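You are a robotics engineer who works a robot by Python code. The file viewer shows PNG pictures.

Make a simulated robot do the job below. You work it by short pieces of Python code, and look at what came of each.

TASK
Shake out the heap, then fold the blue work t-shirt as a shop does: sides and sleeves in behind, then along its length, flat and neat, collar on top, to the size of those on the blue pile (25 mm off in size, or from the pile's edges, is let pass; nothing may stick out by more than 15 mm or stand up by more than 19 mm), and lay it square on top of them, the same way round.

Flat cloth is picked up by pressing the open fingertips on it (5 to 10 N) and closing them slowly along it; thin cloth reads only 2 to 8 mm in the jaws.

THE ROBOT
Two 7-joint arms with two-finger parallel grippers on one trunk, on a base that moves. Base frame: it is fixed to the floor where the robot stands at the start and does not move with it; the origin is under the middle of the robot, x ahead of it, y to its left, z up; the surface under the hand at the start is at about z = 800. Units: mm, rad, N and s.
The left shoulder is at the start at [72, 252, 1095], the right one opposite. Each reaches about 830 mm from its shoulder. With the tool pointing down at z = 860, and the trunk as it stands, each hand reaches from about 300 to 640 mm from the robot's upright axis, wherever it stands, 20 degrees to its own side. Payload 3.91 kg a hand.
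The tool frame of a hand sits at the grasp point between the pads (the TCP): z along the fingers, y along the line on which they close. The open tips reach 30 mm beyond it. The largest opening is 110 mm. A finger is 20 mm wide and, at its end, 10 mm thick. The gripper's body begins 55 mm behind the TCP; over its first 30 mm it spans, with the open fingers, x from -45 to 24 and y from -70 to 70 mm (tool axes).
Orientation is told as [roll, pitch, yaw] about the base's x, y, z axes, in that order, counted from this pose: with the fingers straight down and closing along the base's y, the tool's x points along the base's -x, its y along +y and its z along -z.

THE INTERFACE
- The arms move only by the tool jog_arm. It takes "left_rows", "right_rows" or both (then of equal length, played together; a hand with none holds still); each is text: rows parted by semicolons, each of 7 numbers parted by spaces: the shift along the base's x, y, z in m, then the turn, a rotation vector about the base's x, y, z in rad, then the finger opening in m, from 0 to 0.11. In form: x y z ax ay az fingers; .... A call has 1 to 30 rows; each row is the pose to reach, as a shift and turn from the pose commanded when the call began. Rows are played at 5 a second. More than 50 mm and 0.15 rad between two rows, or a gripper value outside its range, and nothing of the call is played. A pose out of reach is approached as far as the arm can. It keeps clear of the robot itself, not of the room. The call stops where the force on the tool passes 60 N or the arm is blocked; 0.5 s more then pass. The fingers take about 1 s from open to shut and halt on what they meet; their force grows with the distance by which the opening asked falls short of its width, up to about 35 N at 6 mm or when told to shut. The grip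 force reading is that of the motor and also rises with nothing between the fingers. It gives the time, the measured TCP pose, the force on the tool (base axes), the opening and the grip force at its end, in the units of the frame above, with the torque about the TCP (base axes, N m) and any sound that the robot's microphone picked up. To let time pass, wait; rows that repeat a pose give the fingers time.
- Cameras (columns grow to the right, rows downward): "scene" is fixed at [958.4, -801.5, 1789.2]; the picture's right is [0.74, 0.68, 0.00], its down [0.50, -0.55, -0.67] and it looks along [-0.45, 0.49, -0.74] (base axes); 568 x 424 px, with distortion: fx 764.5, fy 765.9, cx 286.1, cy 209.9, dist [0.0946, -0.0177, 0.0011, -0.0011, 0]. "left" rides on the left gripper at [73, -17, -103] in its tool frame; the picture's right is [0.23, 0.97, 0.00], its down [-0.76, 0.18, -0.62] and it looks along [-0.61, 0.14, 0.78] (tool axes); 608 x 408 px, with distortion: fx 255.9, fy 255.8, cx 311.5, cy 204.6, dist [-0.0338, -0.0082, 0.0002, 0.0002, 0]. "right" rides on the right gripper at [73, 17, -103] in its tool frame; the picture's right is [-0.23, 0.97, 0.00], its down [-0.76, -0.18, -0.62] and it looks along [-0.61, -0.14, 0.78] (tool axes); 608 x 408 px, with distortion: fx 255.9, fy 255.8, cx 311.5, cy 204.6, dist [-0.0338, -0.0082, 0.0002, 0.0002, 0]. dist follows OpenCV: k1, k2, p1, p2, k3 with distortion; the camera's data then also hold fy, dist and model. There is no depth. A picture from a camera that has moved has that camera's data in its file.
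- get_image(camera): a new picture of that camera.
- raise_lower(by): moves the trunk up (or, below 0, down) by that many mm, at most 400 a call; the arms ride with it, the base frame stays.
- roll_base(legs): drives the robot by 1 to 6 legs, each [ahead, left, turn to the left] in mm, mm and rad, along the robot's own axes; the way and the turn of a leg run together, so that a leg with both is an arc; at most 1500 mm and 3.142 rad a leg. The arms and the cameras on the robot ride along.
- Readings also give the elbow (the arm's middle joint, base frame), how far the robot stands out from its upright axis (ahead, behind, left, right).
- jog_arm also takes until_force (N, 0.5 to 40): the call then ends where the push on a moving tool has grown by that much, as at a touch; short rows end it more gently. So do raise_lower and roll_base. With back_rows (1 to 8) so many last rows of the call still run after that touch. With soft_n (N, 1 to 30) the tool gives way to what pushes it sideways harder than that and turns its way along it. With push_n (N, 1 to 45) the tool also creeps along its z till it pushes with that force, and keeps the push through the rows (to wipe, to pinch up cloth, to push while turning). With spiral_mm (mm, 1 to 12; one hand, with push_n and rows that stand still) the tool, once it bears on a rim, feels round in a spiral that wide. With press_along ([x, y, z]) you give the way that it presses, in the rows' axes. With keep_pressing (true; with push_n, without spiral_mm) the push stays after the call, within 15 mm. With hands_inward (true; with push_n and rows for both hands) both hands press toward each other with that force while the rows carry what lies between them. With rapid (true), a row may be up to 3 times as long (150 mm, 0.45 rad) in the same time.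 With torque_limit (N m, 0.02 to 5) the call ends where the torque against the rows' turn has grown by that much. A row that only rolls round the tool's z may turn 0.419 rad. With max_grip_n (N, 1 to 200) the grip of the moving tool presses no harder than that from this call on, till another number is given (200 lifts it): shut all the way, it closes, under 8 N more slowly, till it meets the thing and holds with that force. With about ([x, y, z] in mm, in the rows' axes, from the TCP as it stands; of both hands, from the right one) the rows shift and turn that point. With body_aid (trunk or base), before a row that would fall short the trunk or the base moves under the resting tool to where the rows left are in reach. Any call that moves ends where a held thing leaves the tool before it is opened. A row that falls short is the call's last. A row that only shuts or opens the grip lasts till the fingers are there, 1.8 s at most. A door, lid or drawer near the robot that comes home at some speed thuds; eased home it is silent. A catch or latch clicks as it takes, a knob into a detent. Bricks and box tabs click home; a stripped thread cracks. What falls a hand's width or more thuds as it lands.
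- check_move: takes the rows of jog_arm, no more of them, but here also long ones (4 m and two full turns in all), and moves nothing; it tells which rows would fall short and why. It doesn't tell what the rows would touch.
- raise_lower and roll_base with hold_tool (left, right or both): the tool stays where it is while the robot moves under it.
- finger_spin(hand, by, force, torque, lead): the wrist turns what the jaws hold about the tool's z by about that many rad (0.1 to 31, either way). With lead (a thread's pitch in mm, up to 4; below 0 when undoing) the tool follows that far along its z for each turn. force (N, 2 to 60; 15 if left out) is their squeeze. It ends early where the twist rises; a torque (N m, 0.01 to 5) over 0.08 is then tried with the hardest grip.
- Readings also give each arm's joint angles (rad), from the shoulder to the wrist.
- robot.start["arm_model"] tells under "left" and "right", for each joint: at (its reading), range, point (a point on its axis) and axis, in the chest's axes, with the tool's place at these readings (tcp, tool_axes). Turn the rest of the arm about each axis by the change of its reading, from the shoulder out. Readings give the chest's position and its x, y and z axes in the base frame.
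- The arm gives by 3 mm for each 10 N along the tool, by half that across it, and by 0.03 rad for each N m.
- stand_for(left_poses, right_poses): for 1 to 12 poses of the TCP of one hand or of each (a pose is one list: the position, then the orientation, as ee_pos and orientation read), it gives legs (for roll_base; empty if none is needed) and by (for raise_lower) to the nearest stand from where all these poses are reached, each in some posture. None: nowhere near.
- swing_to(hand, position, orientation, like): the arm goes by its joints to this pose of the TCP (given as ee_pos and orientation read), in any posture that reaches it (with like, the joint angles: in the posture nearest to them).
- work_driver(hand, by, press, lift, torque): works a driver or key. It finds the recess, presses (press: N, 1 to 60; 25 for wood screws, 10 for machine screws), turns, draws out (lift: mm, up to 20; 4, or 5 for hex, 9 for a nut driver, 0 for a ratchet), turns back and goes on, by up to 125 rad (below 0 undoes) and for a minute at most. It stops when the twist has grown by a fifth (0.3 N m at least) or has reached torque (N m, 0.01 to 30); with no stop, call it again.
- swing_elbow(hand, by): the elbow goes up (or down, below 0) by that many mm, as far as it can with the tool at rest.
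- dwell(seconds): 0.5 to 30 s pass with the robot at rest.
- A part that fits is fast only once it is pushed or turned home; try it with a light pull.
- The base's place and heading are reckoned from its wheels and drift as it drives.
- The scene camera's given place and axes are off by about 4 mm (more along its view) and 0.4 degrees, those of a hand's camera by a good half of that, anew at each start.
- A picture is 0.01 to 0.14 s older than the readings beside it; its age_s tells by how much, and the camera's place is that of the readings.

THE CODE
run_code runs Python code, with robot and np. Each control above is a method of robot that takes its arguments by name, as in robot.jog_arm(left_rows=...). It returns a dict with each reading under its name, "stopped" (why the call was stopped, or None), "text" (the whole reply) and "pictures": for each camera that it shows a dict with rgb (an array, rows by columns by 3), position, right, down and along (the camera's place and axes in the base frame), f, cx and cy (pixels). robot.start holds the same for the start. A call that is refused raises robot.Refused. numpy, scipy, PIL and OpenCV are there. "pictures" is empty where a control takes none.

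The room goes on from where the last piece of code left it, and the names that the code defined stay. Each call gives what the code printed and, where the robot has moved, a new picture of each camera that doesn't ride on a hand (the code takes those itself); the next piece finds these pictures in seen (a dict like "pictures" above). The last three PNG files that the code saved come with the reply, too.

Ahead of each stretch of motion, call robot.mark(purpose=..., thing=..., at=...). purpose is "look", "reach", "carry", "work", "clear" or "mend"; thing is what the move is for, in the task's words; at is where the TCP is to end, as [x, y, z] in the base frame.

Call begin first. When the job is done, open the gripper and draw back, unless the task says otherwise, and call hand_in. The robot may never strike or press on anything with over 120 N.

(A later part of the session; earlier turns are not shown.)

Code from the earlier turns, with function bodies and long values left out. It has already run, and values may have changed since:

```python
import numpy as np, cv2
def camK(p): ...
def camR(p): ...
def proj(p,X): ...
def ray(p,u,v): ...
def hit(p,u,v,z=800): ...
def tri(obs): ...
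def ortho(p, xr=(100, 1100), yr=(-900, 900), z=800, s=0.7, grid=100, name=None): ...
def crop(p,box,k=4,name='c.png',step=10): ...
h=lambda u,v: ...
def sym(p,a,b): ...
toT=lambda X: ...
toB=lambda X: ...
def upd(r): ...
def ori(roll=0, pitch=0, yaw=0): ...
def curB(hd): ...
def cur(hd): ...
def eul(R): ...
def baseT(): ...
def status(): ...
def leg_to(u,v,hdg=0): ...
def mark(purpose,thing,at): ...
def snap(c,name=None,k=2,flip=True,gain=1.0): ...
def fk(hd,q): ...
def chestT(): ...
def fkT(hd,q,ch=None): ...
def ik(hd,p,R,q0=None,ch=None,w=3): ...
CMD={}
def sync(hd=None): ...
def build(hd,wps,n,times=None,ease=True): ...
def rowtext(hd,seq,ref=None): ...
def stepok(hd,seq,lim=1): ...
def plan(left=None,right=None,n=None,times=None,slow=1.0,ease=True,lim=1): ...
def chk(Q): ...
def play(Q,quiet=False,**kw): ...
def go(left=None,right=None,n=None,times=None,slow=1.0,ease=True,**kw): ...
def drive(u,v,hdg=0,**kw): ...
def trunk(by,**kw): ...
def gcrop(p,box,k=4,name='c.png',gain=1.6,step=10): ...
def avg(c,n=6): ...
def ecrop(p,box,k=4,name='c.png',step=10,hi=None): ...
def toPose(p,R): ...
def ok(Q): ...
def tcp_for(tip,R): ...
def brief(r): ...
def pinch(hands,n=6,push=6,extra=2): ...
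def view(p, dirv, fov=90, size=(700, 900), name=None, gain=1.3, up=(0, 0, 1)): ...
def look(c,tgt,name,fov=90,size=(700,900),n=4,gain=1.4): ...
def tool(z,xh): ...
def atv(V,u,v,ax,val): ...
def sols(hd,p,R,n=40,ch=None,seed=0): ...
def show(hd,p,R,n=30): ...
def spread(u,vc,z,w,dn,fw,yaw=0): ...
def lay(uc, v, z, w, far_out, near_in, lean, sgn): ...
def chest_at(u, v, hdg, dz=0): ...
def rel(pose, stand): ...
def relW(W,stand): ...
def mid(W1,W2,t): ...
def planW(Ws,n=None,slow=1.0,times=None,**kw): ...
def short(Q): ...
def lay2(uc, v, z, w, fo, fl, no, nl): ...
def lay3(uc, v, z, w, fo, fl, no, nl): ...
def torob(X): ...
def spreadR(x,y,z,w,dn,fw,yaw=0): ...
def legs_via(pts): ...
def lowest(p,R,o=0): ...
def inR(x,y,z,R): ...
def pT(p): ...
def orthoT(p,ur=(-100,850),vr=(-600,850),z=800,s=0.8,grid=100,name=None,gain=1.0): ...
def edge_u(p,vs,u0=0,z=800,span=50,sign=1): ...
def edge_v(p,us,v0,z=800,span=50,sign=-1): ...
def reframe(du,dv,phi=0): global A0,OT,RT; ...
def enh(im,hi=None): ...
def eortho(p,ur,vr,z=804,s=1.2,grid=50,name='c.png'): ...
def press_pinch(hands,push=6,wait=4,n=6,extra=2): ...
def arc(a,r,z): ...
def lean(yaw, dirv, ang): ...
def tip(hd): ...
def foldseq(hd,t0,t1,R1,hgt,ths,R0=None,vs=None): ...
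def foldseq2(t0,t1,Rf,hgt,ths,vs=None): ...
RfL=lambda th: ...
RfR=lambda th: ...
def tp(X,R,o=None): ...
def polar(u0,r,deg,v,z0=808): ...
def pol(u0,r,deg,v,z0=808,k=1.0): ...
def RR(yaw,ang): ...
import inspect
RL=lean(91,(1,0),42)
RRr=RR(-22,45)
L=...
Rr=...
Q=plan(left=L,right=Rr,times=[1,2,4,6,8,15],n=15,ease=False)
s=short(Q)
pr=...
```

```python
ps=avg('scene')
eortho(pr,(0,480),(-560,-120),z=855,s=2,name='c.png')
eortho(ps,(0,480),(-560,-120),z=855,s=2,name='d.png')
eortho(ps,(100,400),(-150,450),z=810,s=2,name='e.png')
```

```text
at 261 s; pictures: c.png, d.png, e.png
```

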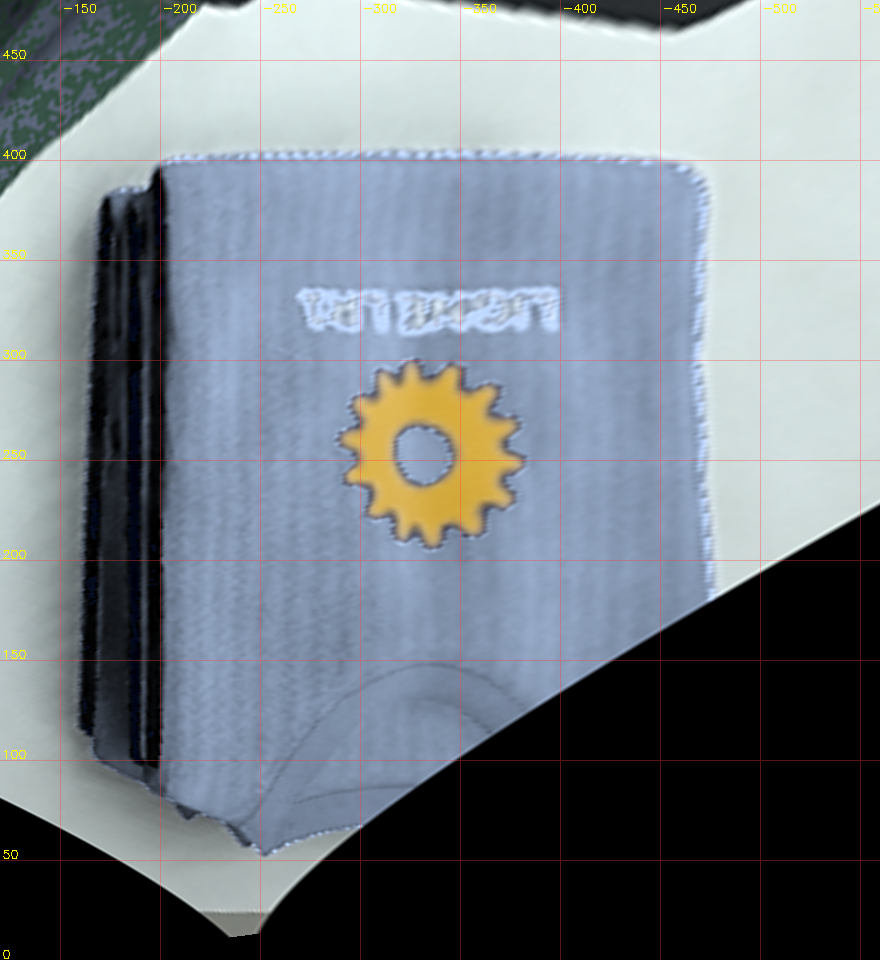

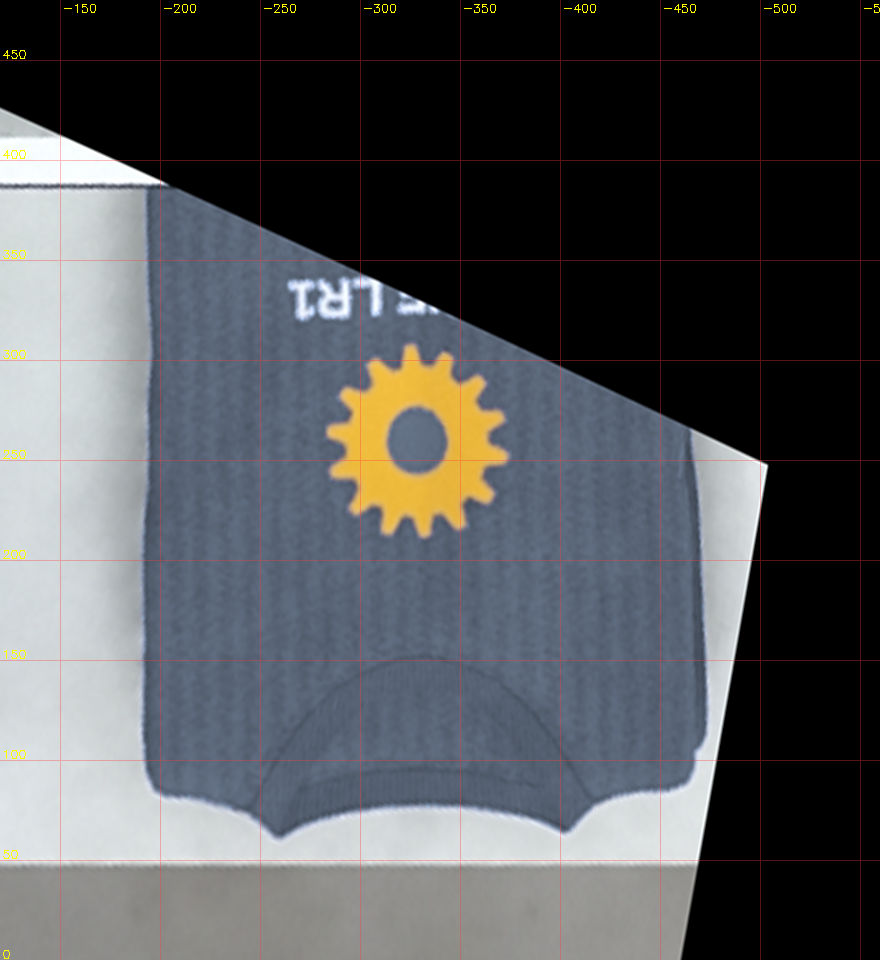

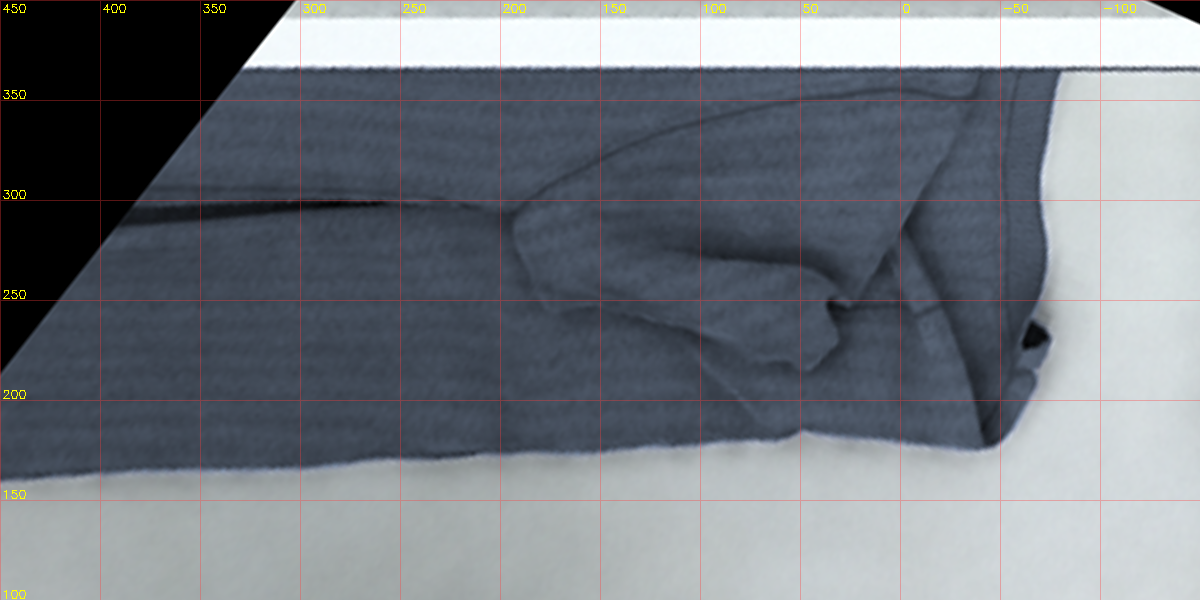

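```python
pr=avg('right',10); pl=avg('left',10); ps=avg('scene',10)
eortho(pr,(160,440),(-110,260),z=815,s=3.2,grid=50,name='c.png')
q=dict(pr); q['rgb']=pr['rgb'][::-1,::-1].copy()
ecrop(q,(190,0,440,190),k=5,name='d.png',step=1000)
ecrop(ps,(280,220,520,400),k=5,name='e.png',step=1000)
```

```text
at 261 s; pictures: c.png, d.png, e.png
```

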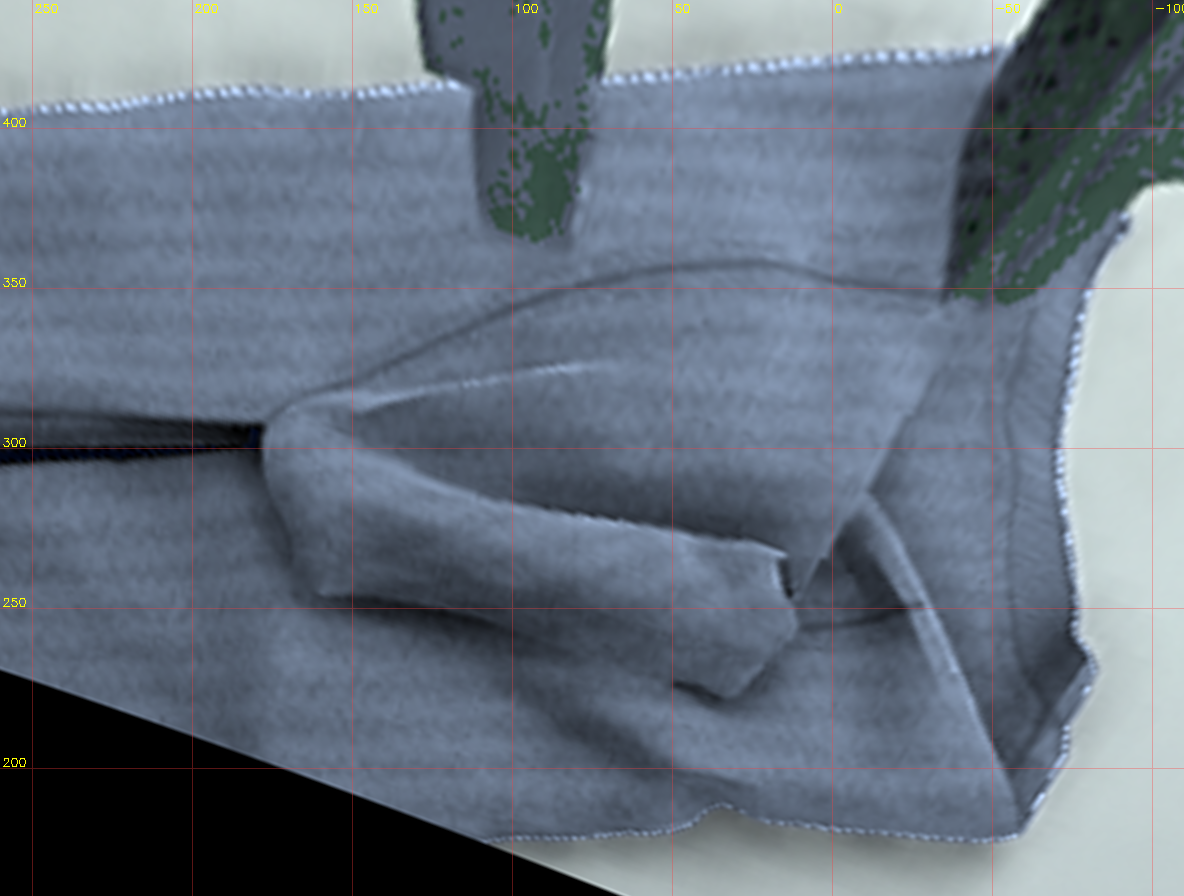

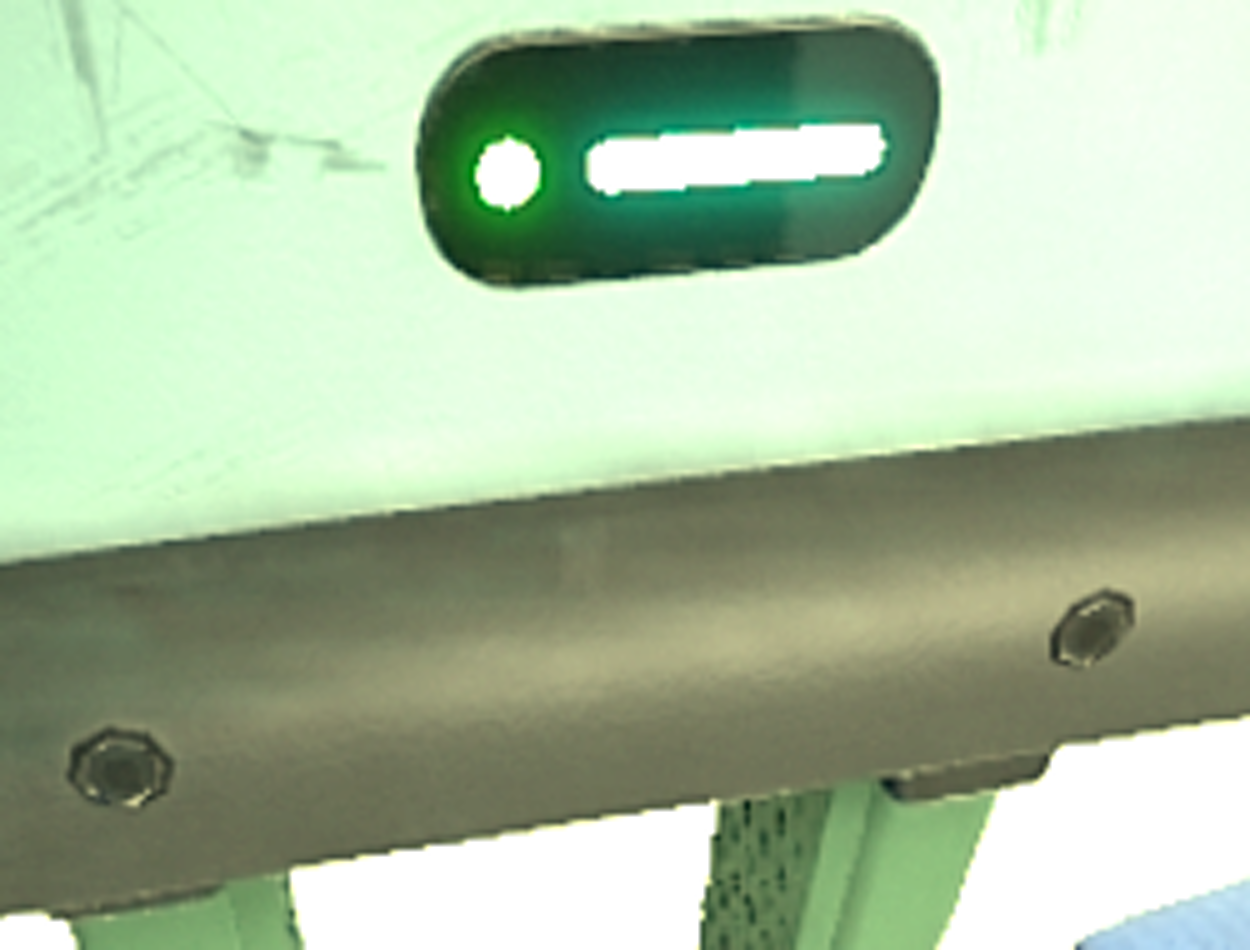

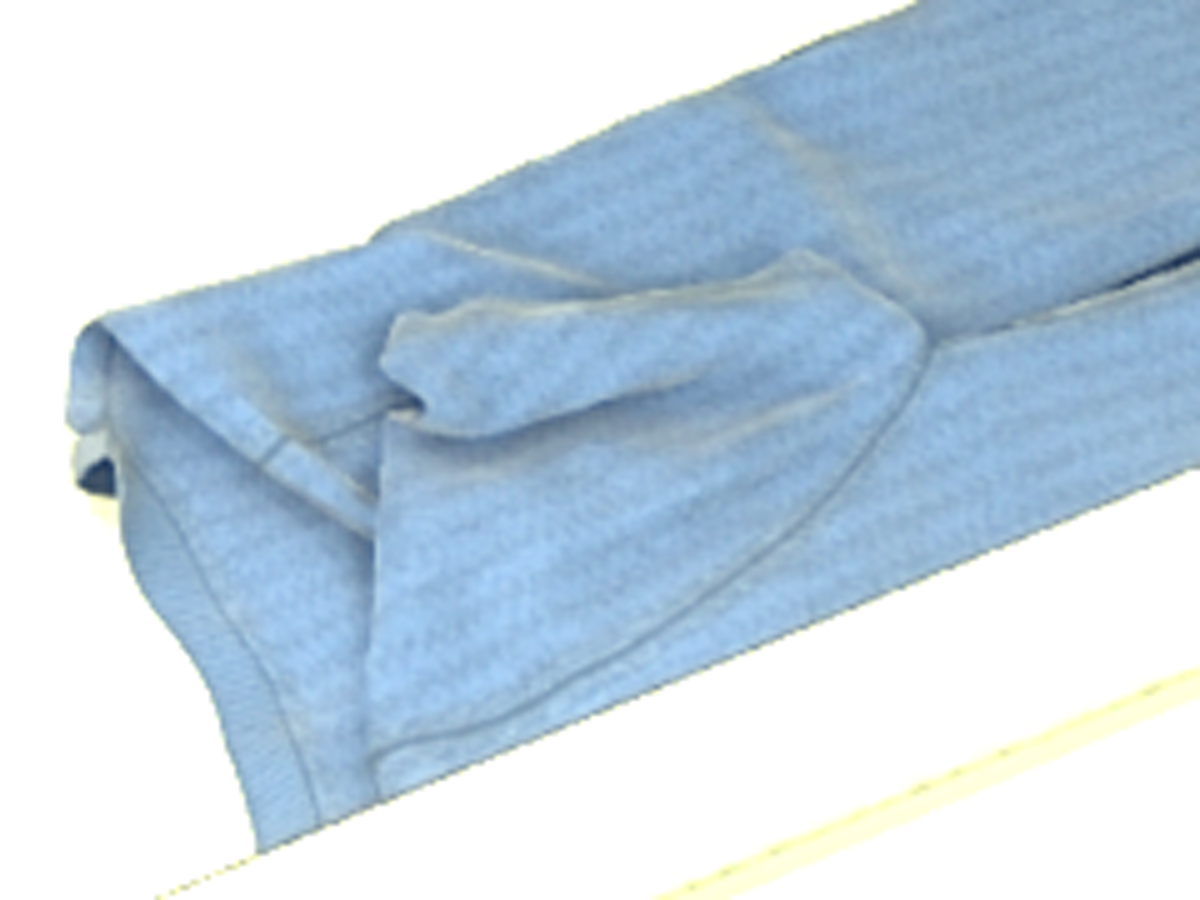

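```python
sync()
R0=ori(0,0,-3)
Q=plan(left=[tp([366,415,870],R0,100),tp([368,415,817],R0,100)],right=[tp([375,105,870],R0,100),tp([377,105,819],R0,100)])
s=short(Q); print(s,len(Q['left']))
if 'every row' in s:
    mark('reach','blue work t-shirt: far side flap',[377,105,849])
    play(Q)
    pr=avg('right'); pl=avg('left')
    snap('right','r.png'); snap('left','l.png')
```

```text
every row is in reach 8
stops so far: 1
left [368.  415.  847.4] [-0.1 -0.1 -3.2] open 101.0 grip 0.1 F [0.1 0.2 0. ] q [ 2.03  0.63 -1.66  1.81 -1.66  1.46 -2.  ] elb [ 228.  688. 1074.]
right [376.8 105.4 848.7] [-0.  -0.1 -3.2] open 99.8 grip 0.0 F [-0.1 -0.2  0.3] q [ 2.01  0.64 -1.63  1.78 -1.66  1.48 -1.94] elb [ 223. -161. 1070.]
base [-131.6  263.8] 0.04 chest [ -77.  266. 1106.] tilt 30.0 trunk [-360.0, 154.0] t 263.1 stopped None
at 263 s; pictures: scene, r.png, l.png
```

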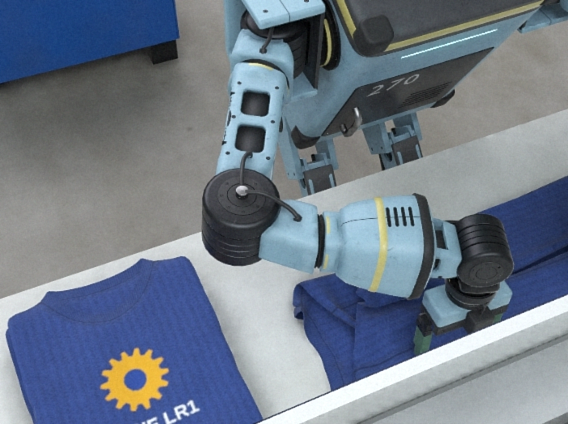

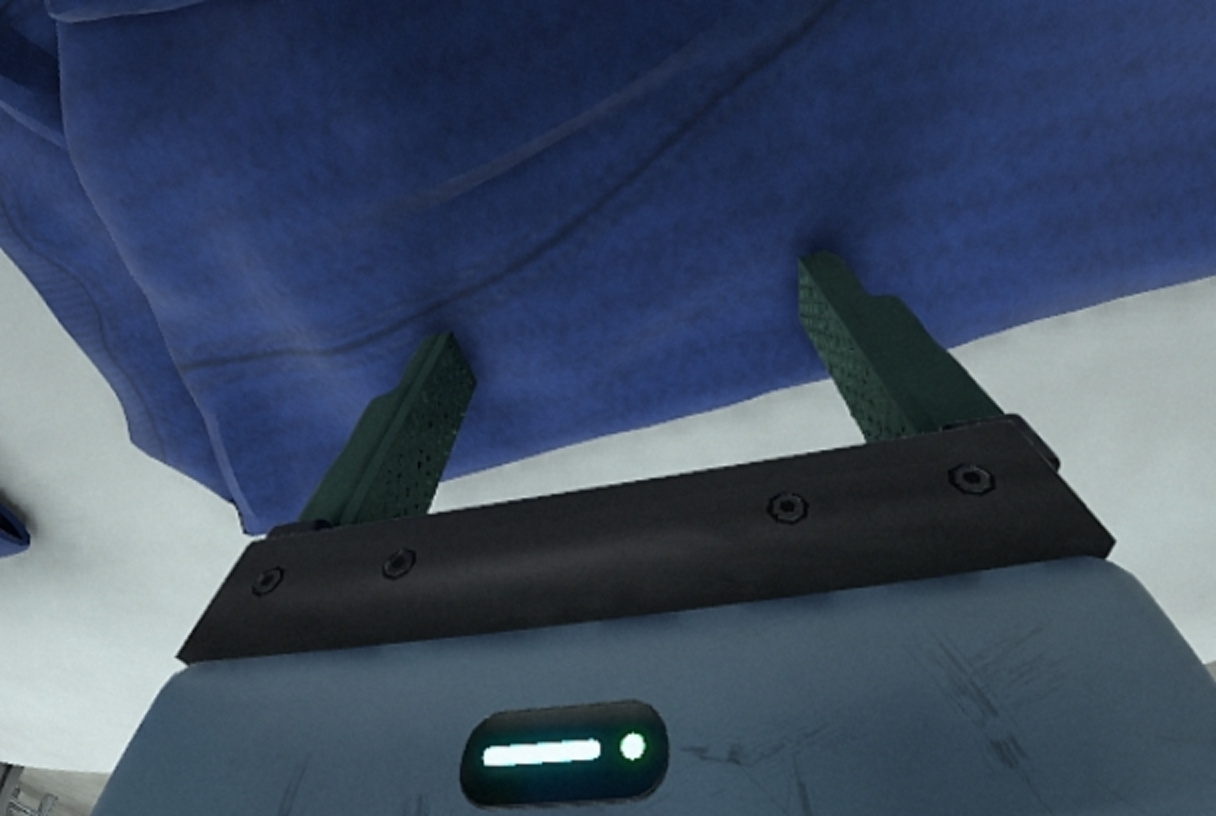

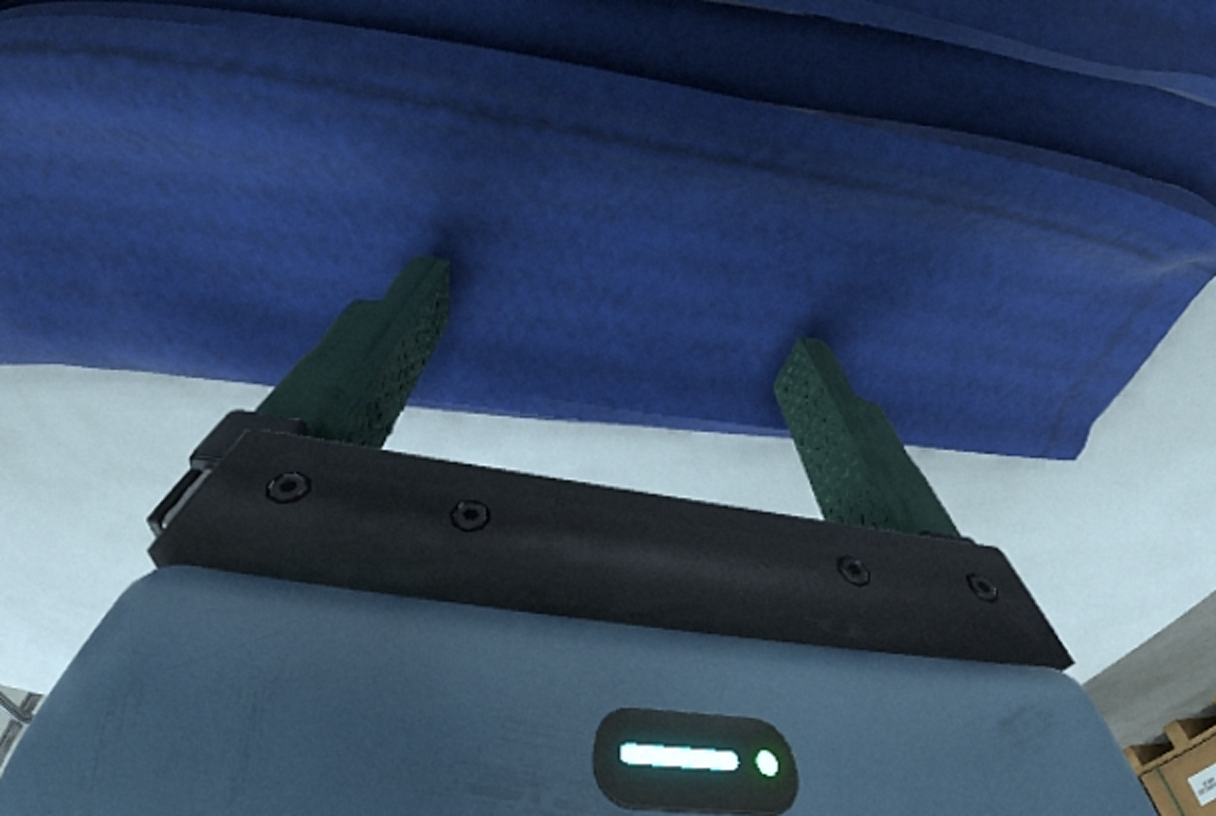

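```python
pr0,pl0,ps0=pr,pl,avg('scene')
sync()
d=np.array([0.999,0.05,0])
Q={}
for hd in('left','right'):
    p,R,o=CMD[hd]; o=100
    Q[hd]=[(p,R,o)]*3+[(p+d*26*f,R,o) for f in(.15,.35,.58,.8,.94,1)]
s=short(Q); print(s)
if 'every row' in s:
    mark('work','blue work t-shirt: let the far fold out',CMD['right'][0]+d*26)
    play(Q,push_n=2.5)
    pr=avg('right'); pl=avg('left'); ps=avg('scene')
    def pair(a,b,ur,vr,z,s,name):
        eortho(a,ur,vr,z=z,s=s,name='t1.png'); eortho(b,ur,vr,z=z,s=s,name='t2.png')
        from PIL import Image
        A,B=Image.open('t1.png'),Image.open('t2.png'); C=Image.new('RGB',(A.width,A.height*2+6)); C.paste(A,(0,0)); C.paste(B,(0,A.height+6)); C.save(name)
        import os; os.remove('t1.png'); os.remove('t2.png')
    pair(pr0,pr,(280,470),(-120,330),812,2.4,'c.png')
    pair(pl0,pl,(270,460),(200,650),810,2.4,'d.png')
    pair(ps0,ps,(140,380),(-120,450),810,2,'e.png')
```

```text
every row is in reach
stops so far: 1
left [394.5 416.6 839.6] [-0.1  0.1 -3.2] open 100.7 grip 0.2 F [-0.4  0.   2.4] q [ 2.01  0.59 -1.66  1.69 -1.65  1.45 -2.09] elb [ 233.  677. 1069.]
right [402.7 106.6 841.6] [-0.  -0.1 -3.2] open 99.8 grip 0.2 F [-1.1  0.1  1.7] q [ 2.    0.59 -1.63  1.66 -1.66  1.47 -2.01] elb [ 230. -148. 1066.]
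base [-131.6  263.8] 0.04 chest [ -77.  266. 1106.] tilt 30.0 trunk [-360.0, 154.0] t 265.9 stopped None
at 266 s; pictures: scene, c.png, d.png, e.png
```

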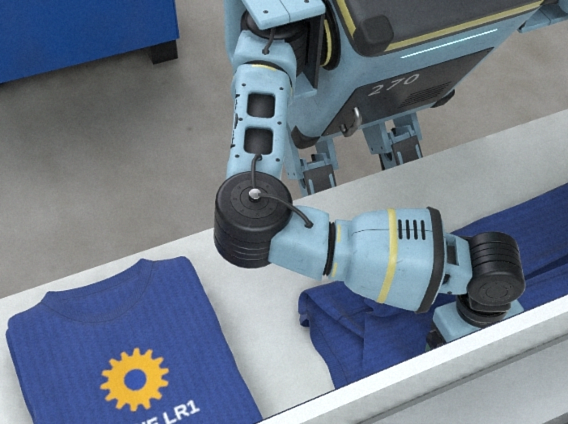

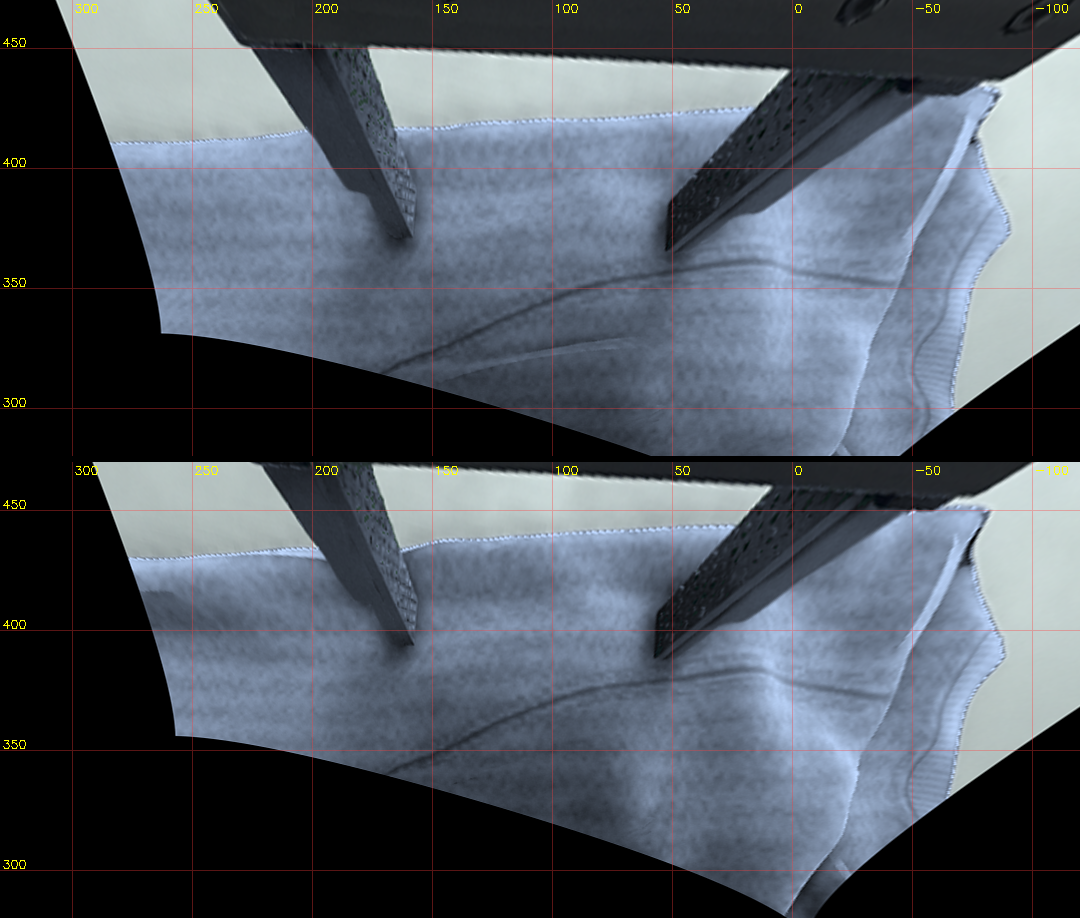

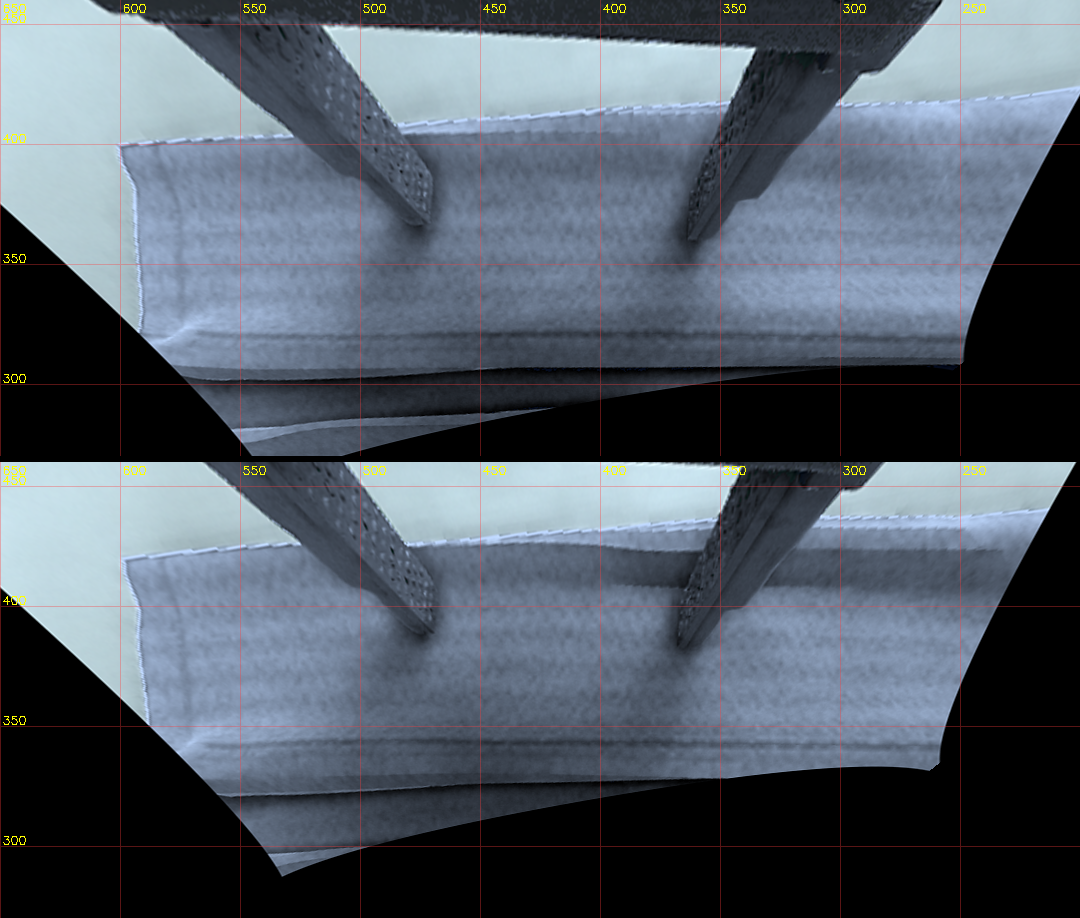

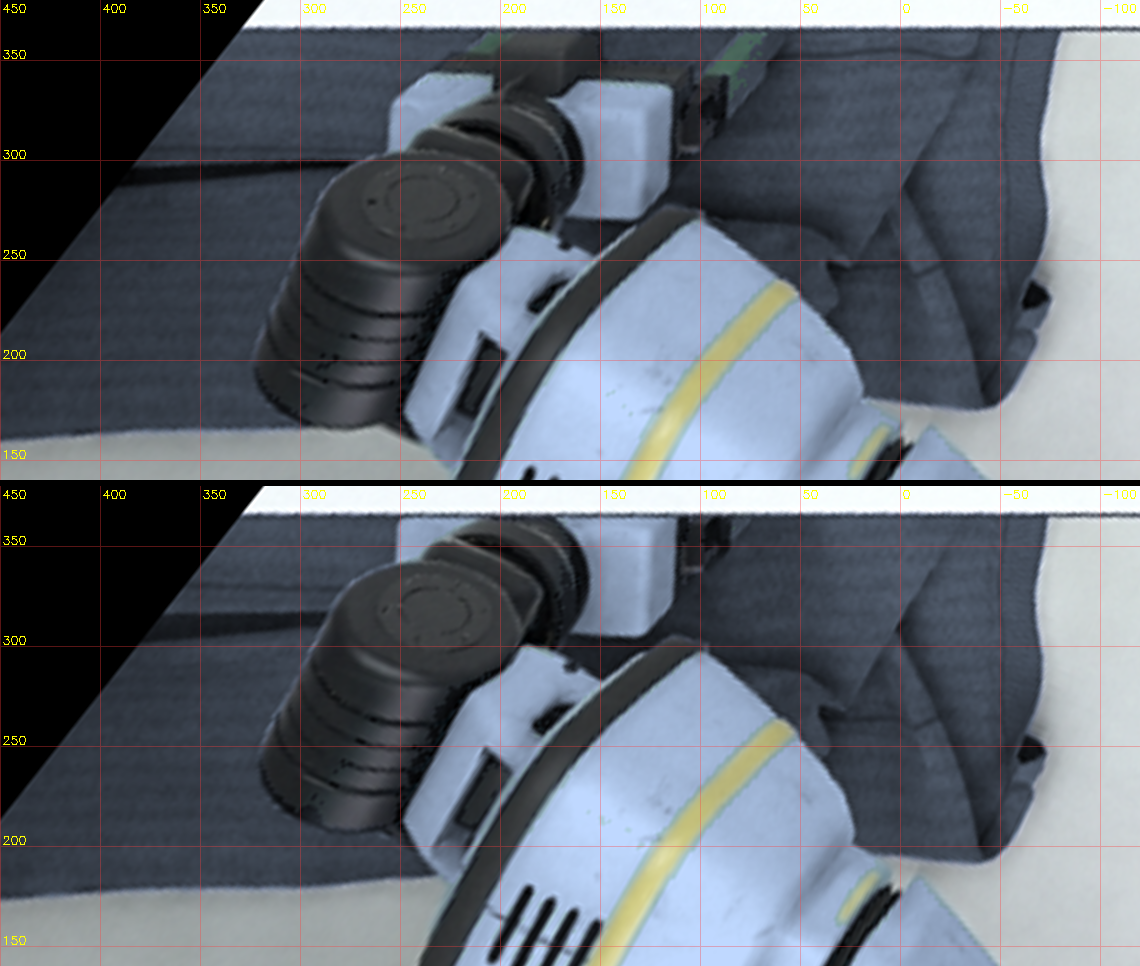

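```python
sync()
RLp=ori(0,0,87); RRp=ori(0,0,-93)
L=[tp([394,417,835],ori(0,0,5),90),tp([390,422,845],ori(0,0,50),45),tp([388,425,832],ori(0,0,82),30),tp([388,425,815],RLp,30)]
Rr=[tp([402,107,837],ori(0,0,-11),90),tp([400,111,847],ori(0,0,-56),45),tp([398,115,834],ori(0,0,-88),30),tp([398,115,817],RRp,30)]
Q=plan(left=L,right=Rr,times=[1.6,6,9.5,11],n=11)
s=short(Q); print(s,len(Q['left']))
if 'every row' in s:
    mark('mend','blue work t-shirt: far side flap, fold too narrow',[398,115,847])
    play(Q)
    pr0=avg('right'); pl0=avg('left')
    r=press_pinch(['left','right'],push=5,wait=3,n=6,extra=2)
    pr=avg('right'); pl=avg('left')
    snap('right','r.png'); snap('left','l.png')
```

```text
every row is in reach 16
stops so far: 1
left [388.5 425.1 843.9] [ 0.3 -0.2 87.4] open 30.8 grip 0.1 F [ 0.4 -0.   0.3] q [ 1.99  0.62 -1.61  1.73 -1.67  1.49 -0.5 ] elb [ 228.  686. 1065.]
right [398.1 115.3 845.9] [  0.    0.  -92.8] open 27.6 grip 0.4 F [-0.5 -0.2  0.6] q [ 1.97  0.58 -1.58  1.67 -1.68  1.5  -0.42] elb [ 232. -144. 1060.]
base [-131.6  263.8] 0.04 chest [ -77.  266. 1106.] tilt 30.0 trunk [-360.0, 154.0] t 269.7 stopped None
stops so far: 1
left [387.7 424.6 838.9] [-0.  -0.1 87.5] open 1.8 grip 34.9 F [ 1.2 -0.   4.8] q [ 1.98  0.62 -1.62  1.73 -1.68  1.48 -0.5 ] elb [ 228.  686. 1062.]
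right [397.9 115.8 841.2] [  0.2   0.1 -92.6] open 2.3 grip 35.4 F [-0.4  0.1  4.9] q [ 1.96  0.58 -1.58  1.67 -1.69  1.49 -0.43] elb [ 232. -144. 1057.]
base [-131.5  263.9] 0.04 chest [ -77.  266. 1106.] tilt 30.0 trunk [-360.0, 154.0] t 273.5 stopped None
at 274 s; pictures: scene, r.png, l.png
```

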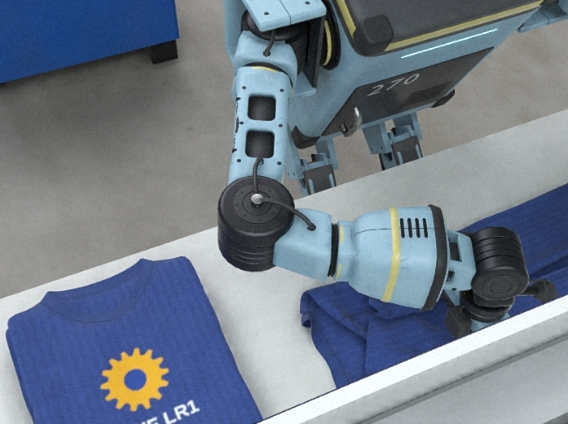

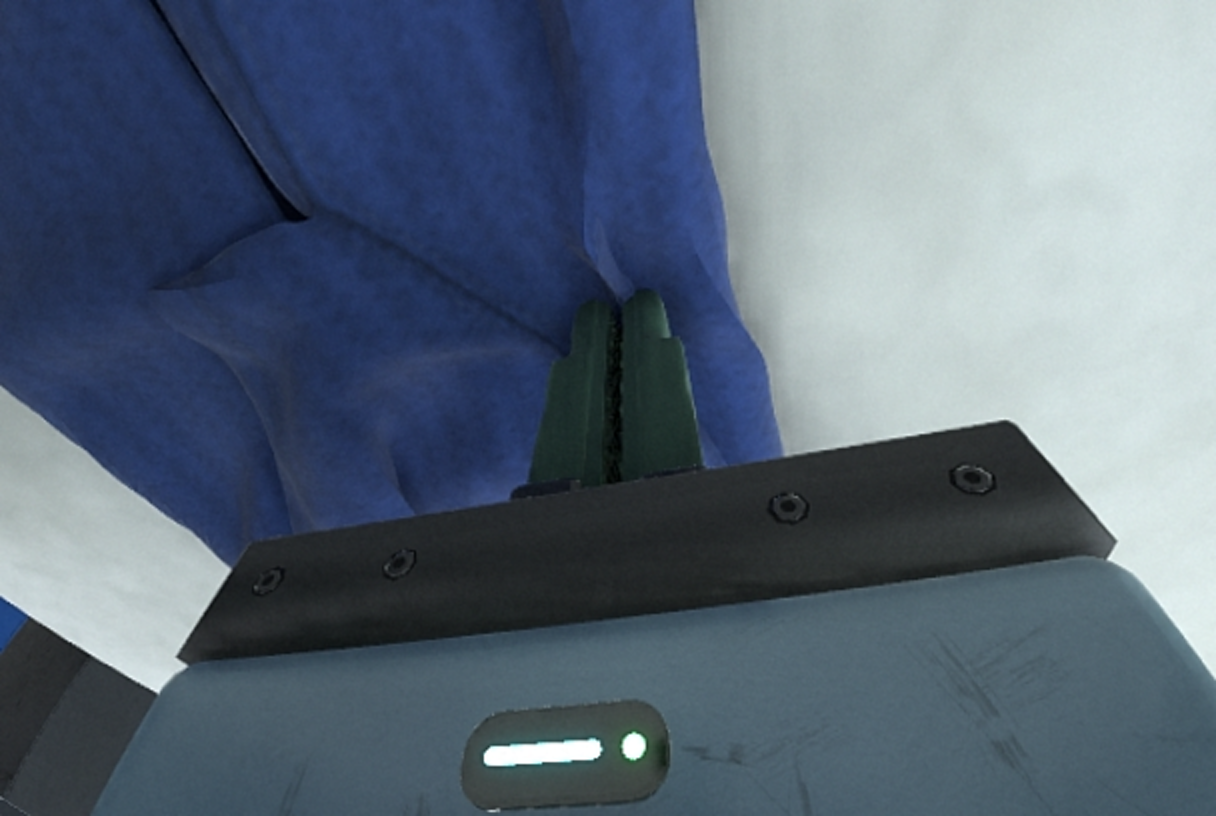

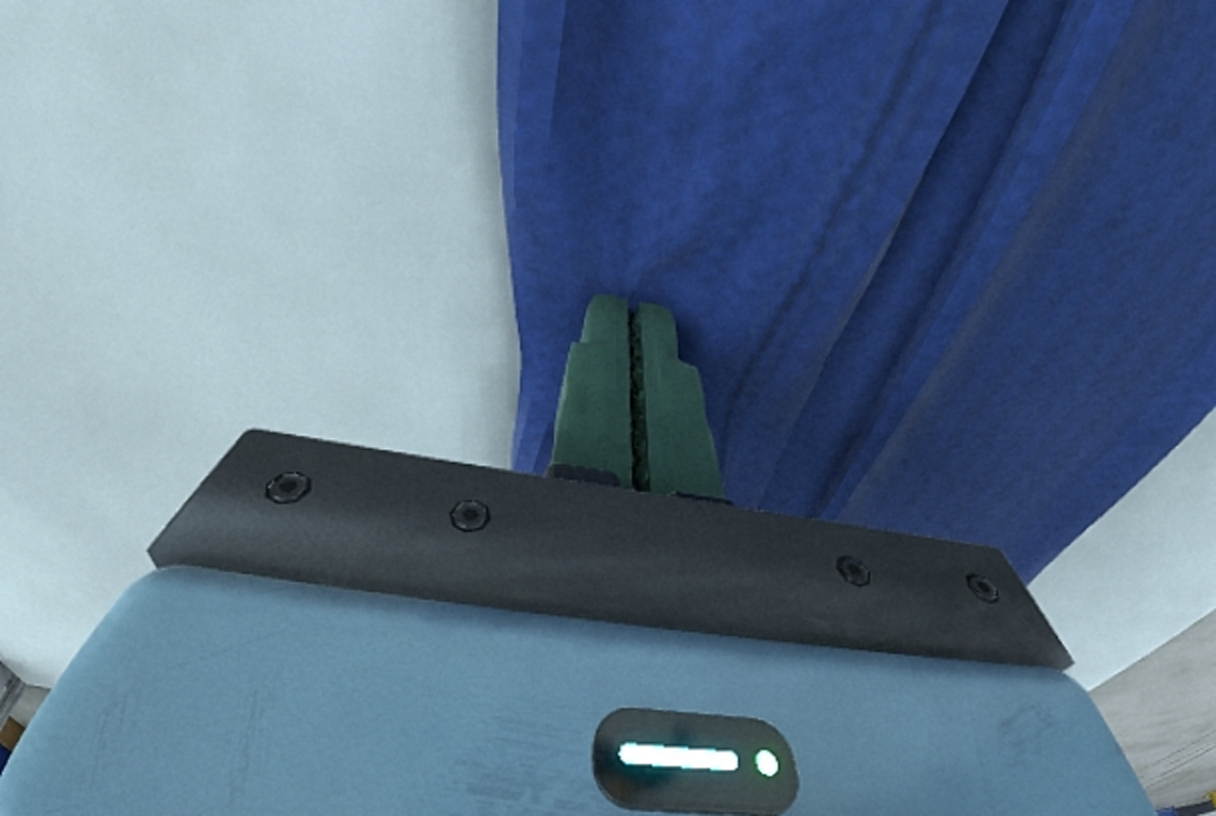

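```python
sync(); pr1,pl1=pr,pl
W={hd:[(CMD[hd][0]+[0,0,10],CMD[hd][1],0),(CMD[hd][0]+[8,.4,22],CMD[hd][1],0)] for hd in('left','right')}
for hd in W: CMD[hd]=(CMD[hd][0],CMD[hd][1],0)
Q=plan(n=3,**W); s=short(Q); print(s)
if 'every row' in s:
    mark('mend','blue work t-shirt: let the far fold out',W['right'][-1][0])
    play(Q)
    pr=avg('right'); pl=avg('left')
    snap('right','r.png'); snap('left','l.png')
```

```text
every row is in reach
stops so far: 1
left [395.7 425.1 858.6] [ 0.3 -0.1 87.4] open 1.8 grip 35.0 F [ 0.3 -0.1 -0.3] q [ 2.01  0.61 -1.59  1.7  -1.65  1.51 -0.52] elb [ 231.  684. 1070.]
right [405.8 115.8 860.5] [  0.1   0.2 -92.6] open 2.3 grip 34.6 F [-0.6  0.1  0. ] q [ 1.99  0.57 -1.56  1.65 -1.66  1.52 -0.44] elb [ 234. -141. 1066.]
base [-131.6  263.8] 0.04 chest [ -77.  266. 1106.] tilt 30.0 trunk [-360.0, 154.0] t 274.7 stopped None
at 275 s; pictures: scene, r.png, l.png
```

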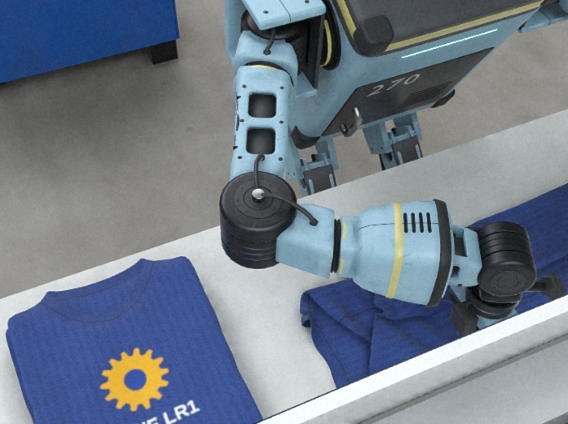

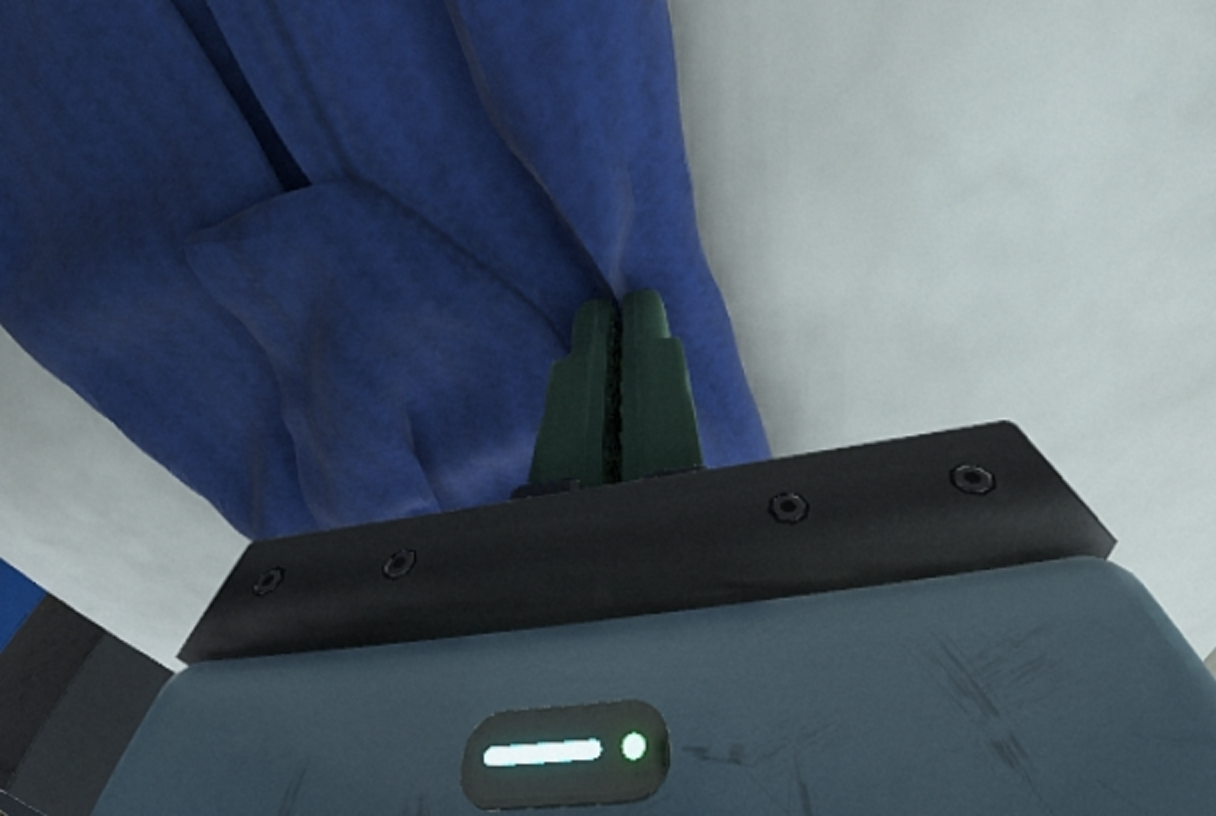

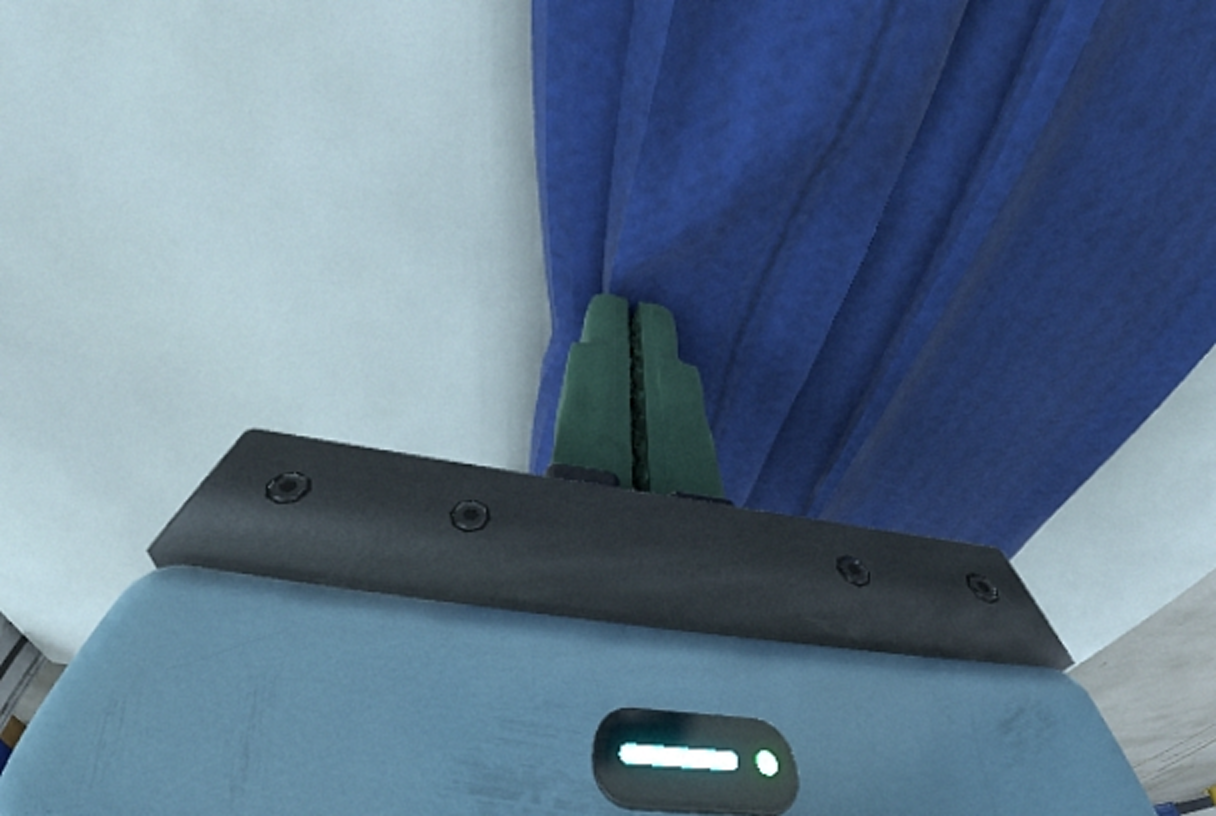

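```python
W={'left':[tp([408,426,830],RLp,0),tp([419,426.5,816],RLp,0)],'right':[tp([418,116.5,832],RRp,0),tp([428,117,818],RRp,0)]}
Q=plan(n=5,**W); s=short(Q); print(s)
if 'every row' in s:
    play(Q)
    pr=avg('right'); pl=avg('left'); ps=avg('scene')
    pair(pr0,pr,(160,490),(-50,330),811,1.6,'c.png')
    pair(pl0,pl,(140,480),(220,640),809,1.6,'d.png')
    snap('right','r.png')
```

```text
every row is in reach
stops so far: 1
left [419.1 426.7 844.2] [ 0.3 -0.1 86.8] open 1.8 grip 34.9 F [0.2 0.2 1.1] q [ 1.98  0.57 -1.6   1.59 -1.66  1.49 -0.6 ] elb [ 236.  672. 1063.]
right [427.6 116.4 844.9] [  0.1   0.2 -93.2] open 2.3 grip 34.7 F [-0.5 -0.1  0.3] q [ 1.97  0.52 -1.57  1.54 -1.68  1.5  -0.5 ] elb [ 239. -128. 1058.]
base [-131.6  263.8] 0.04 chest [ -77.  266. 1106.] tilt 30.0 trunk [-360.0, 154.0] t 276.3 stopped None
at 276 s; pictures: scene, c.png, d.png, r.png
```

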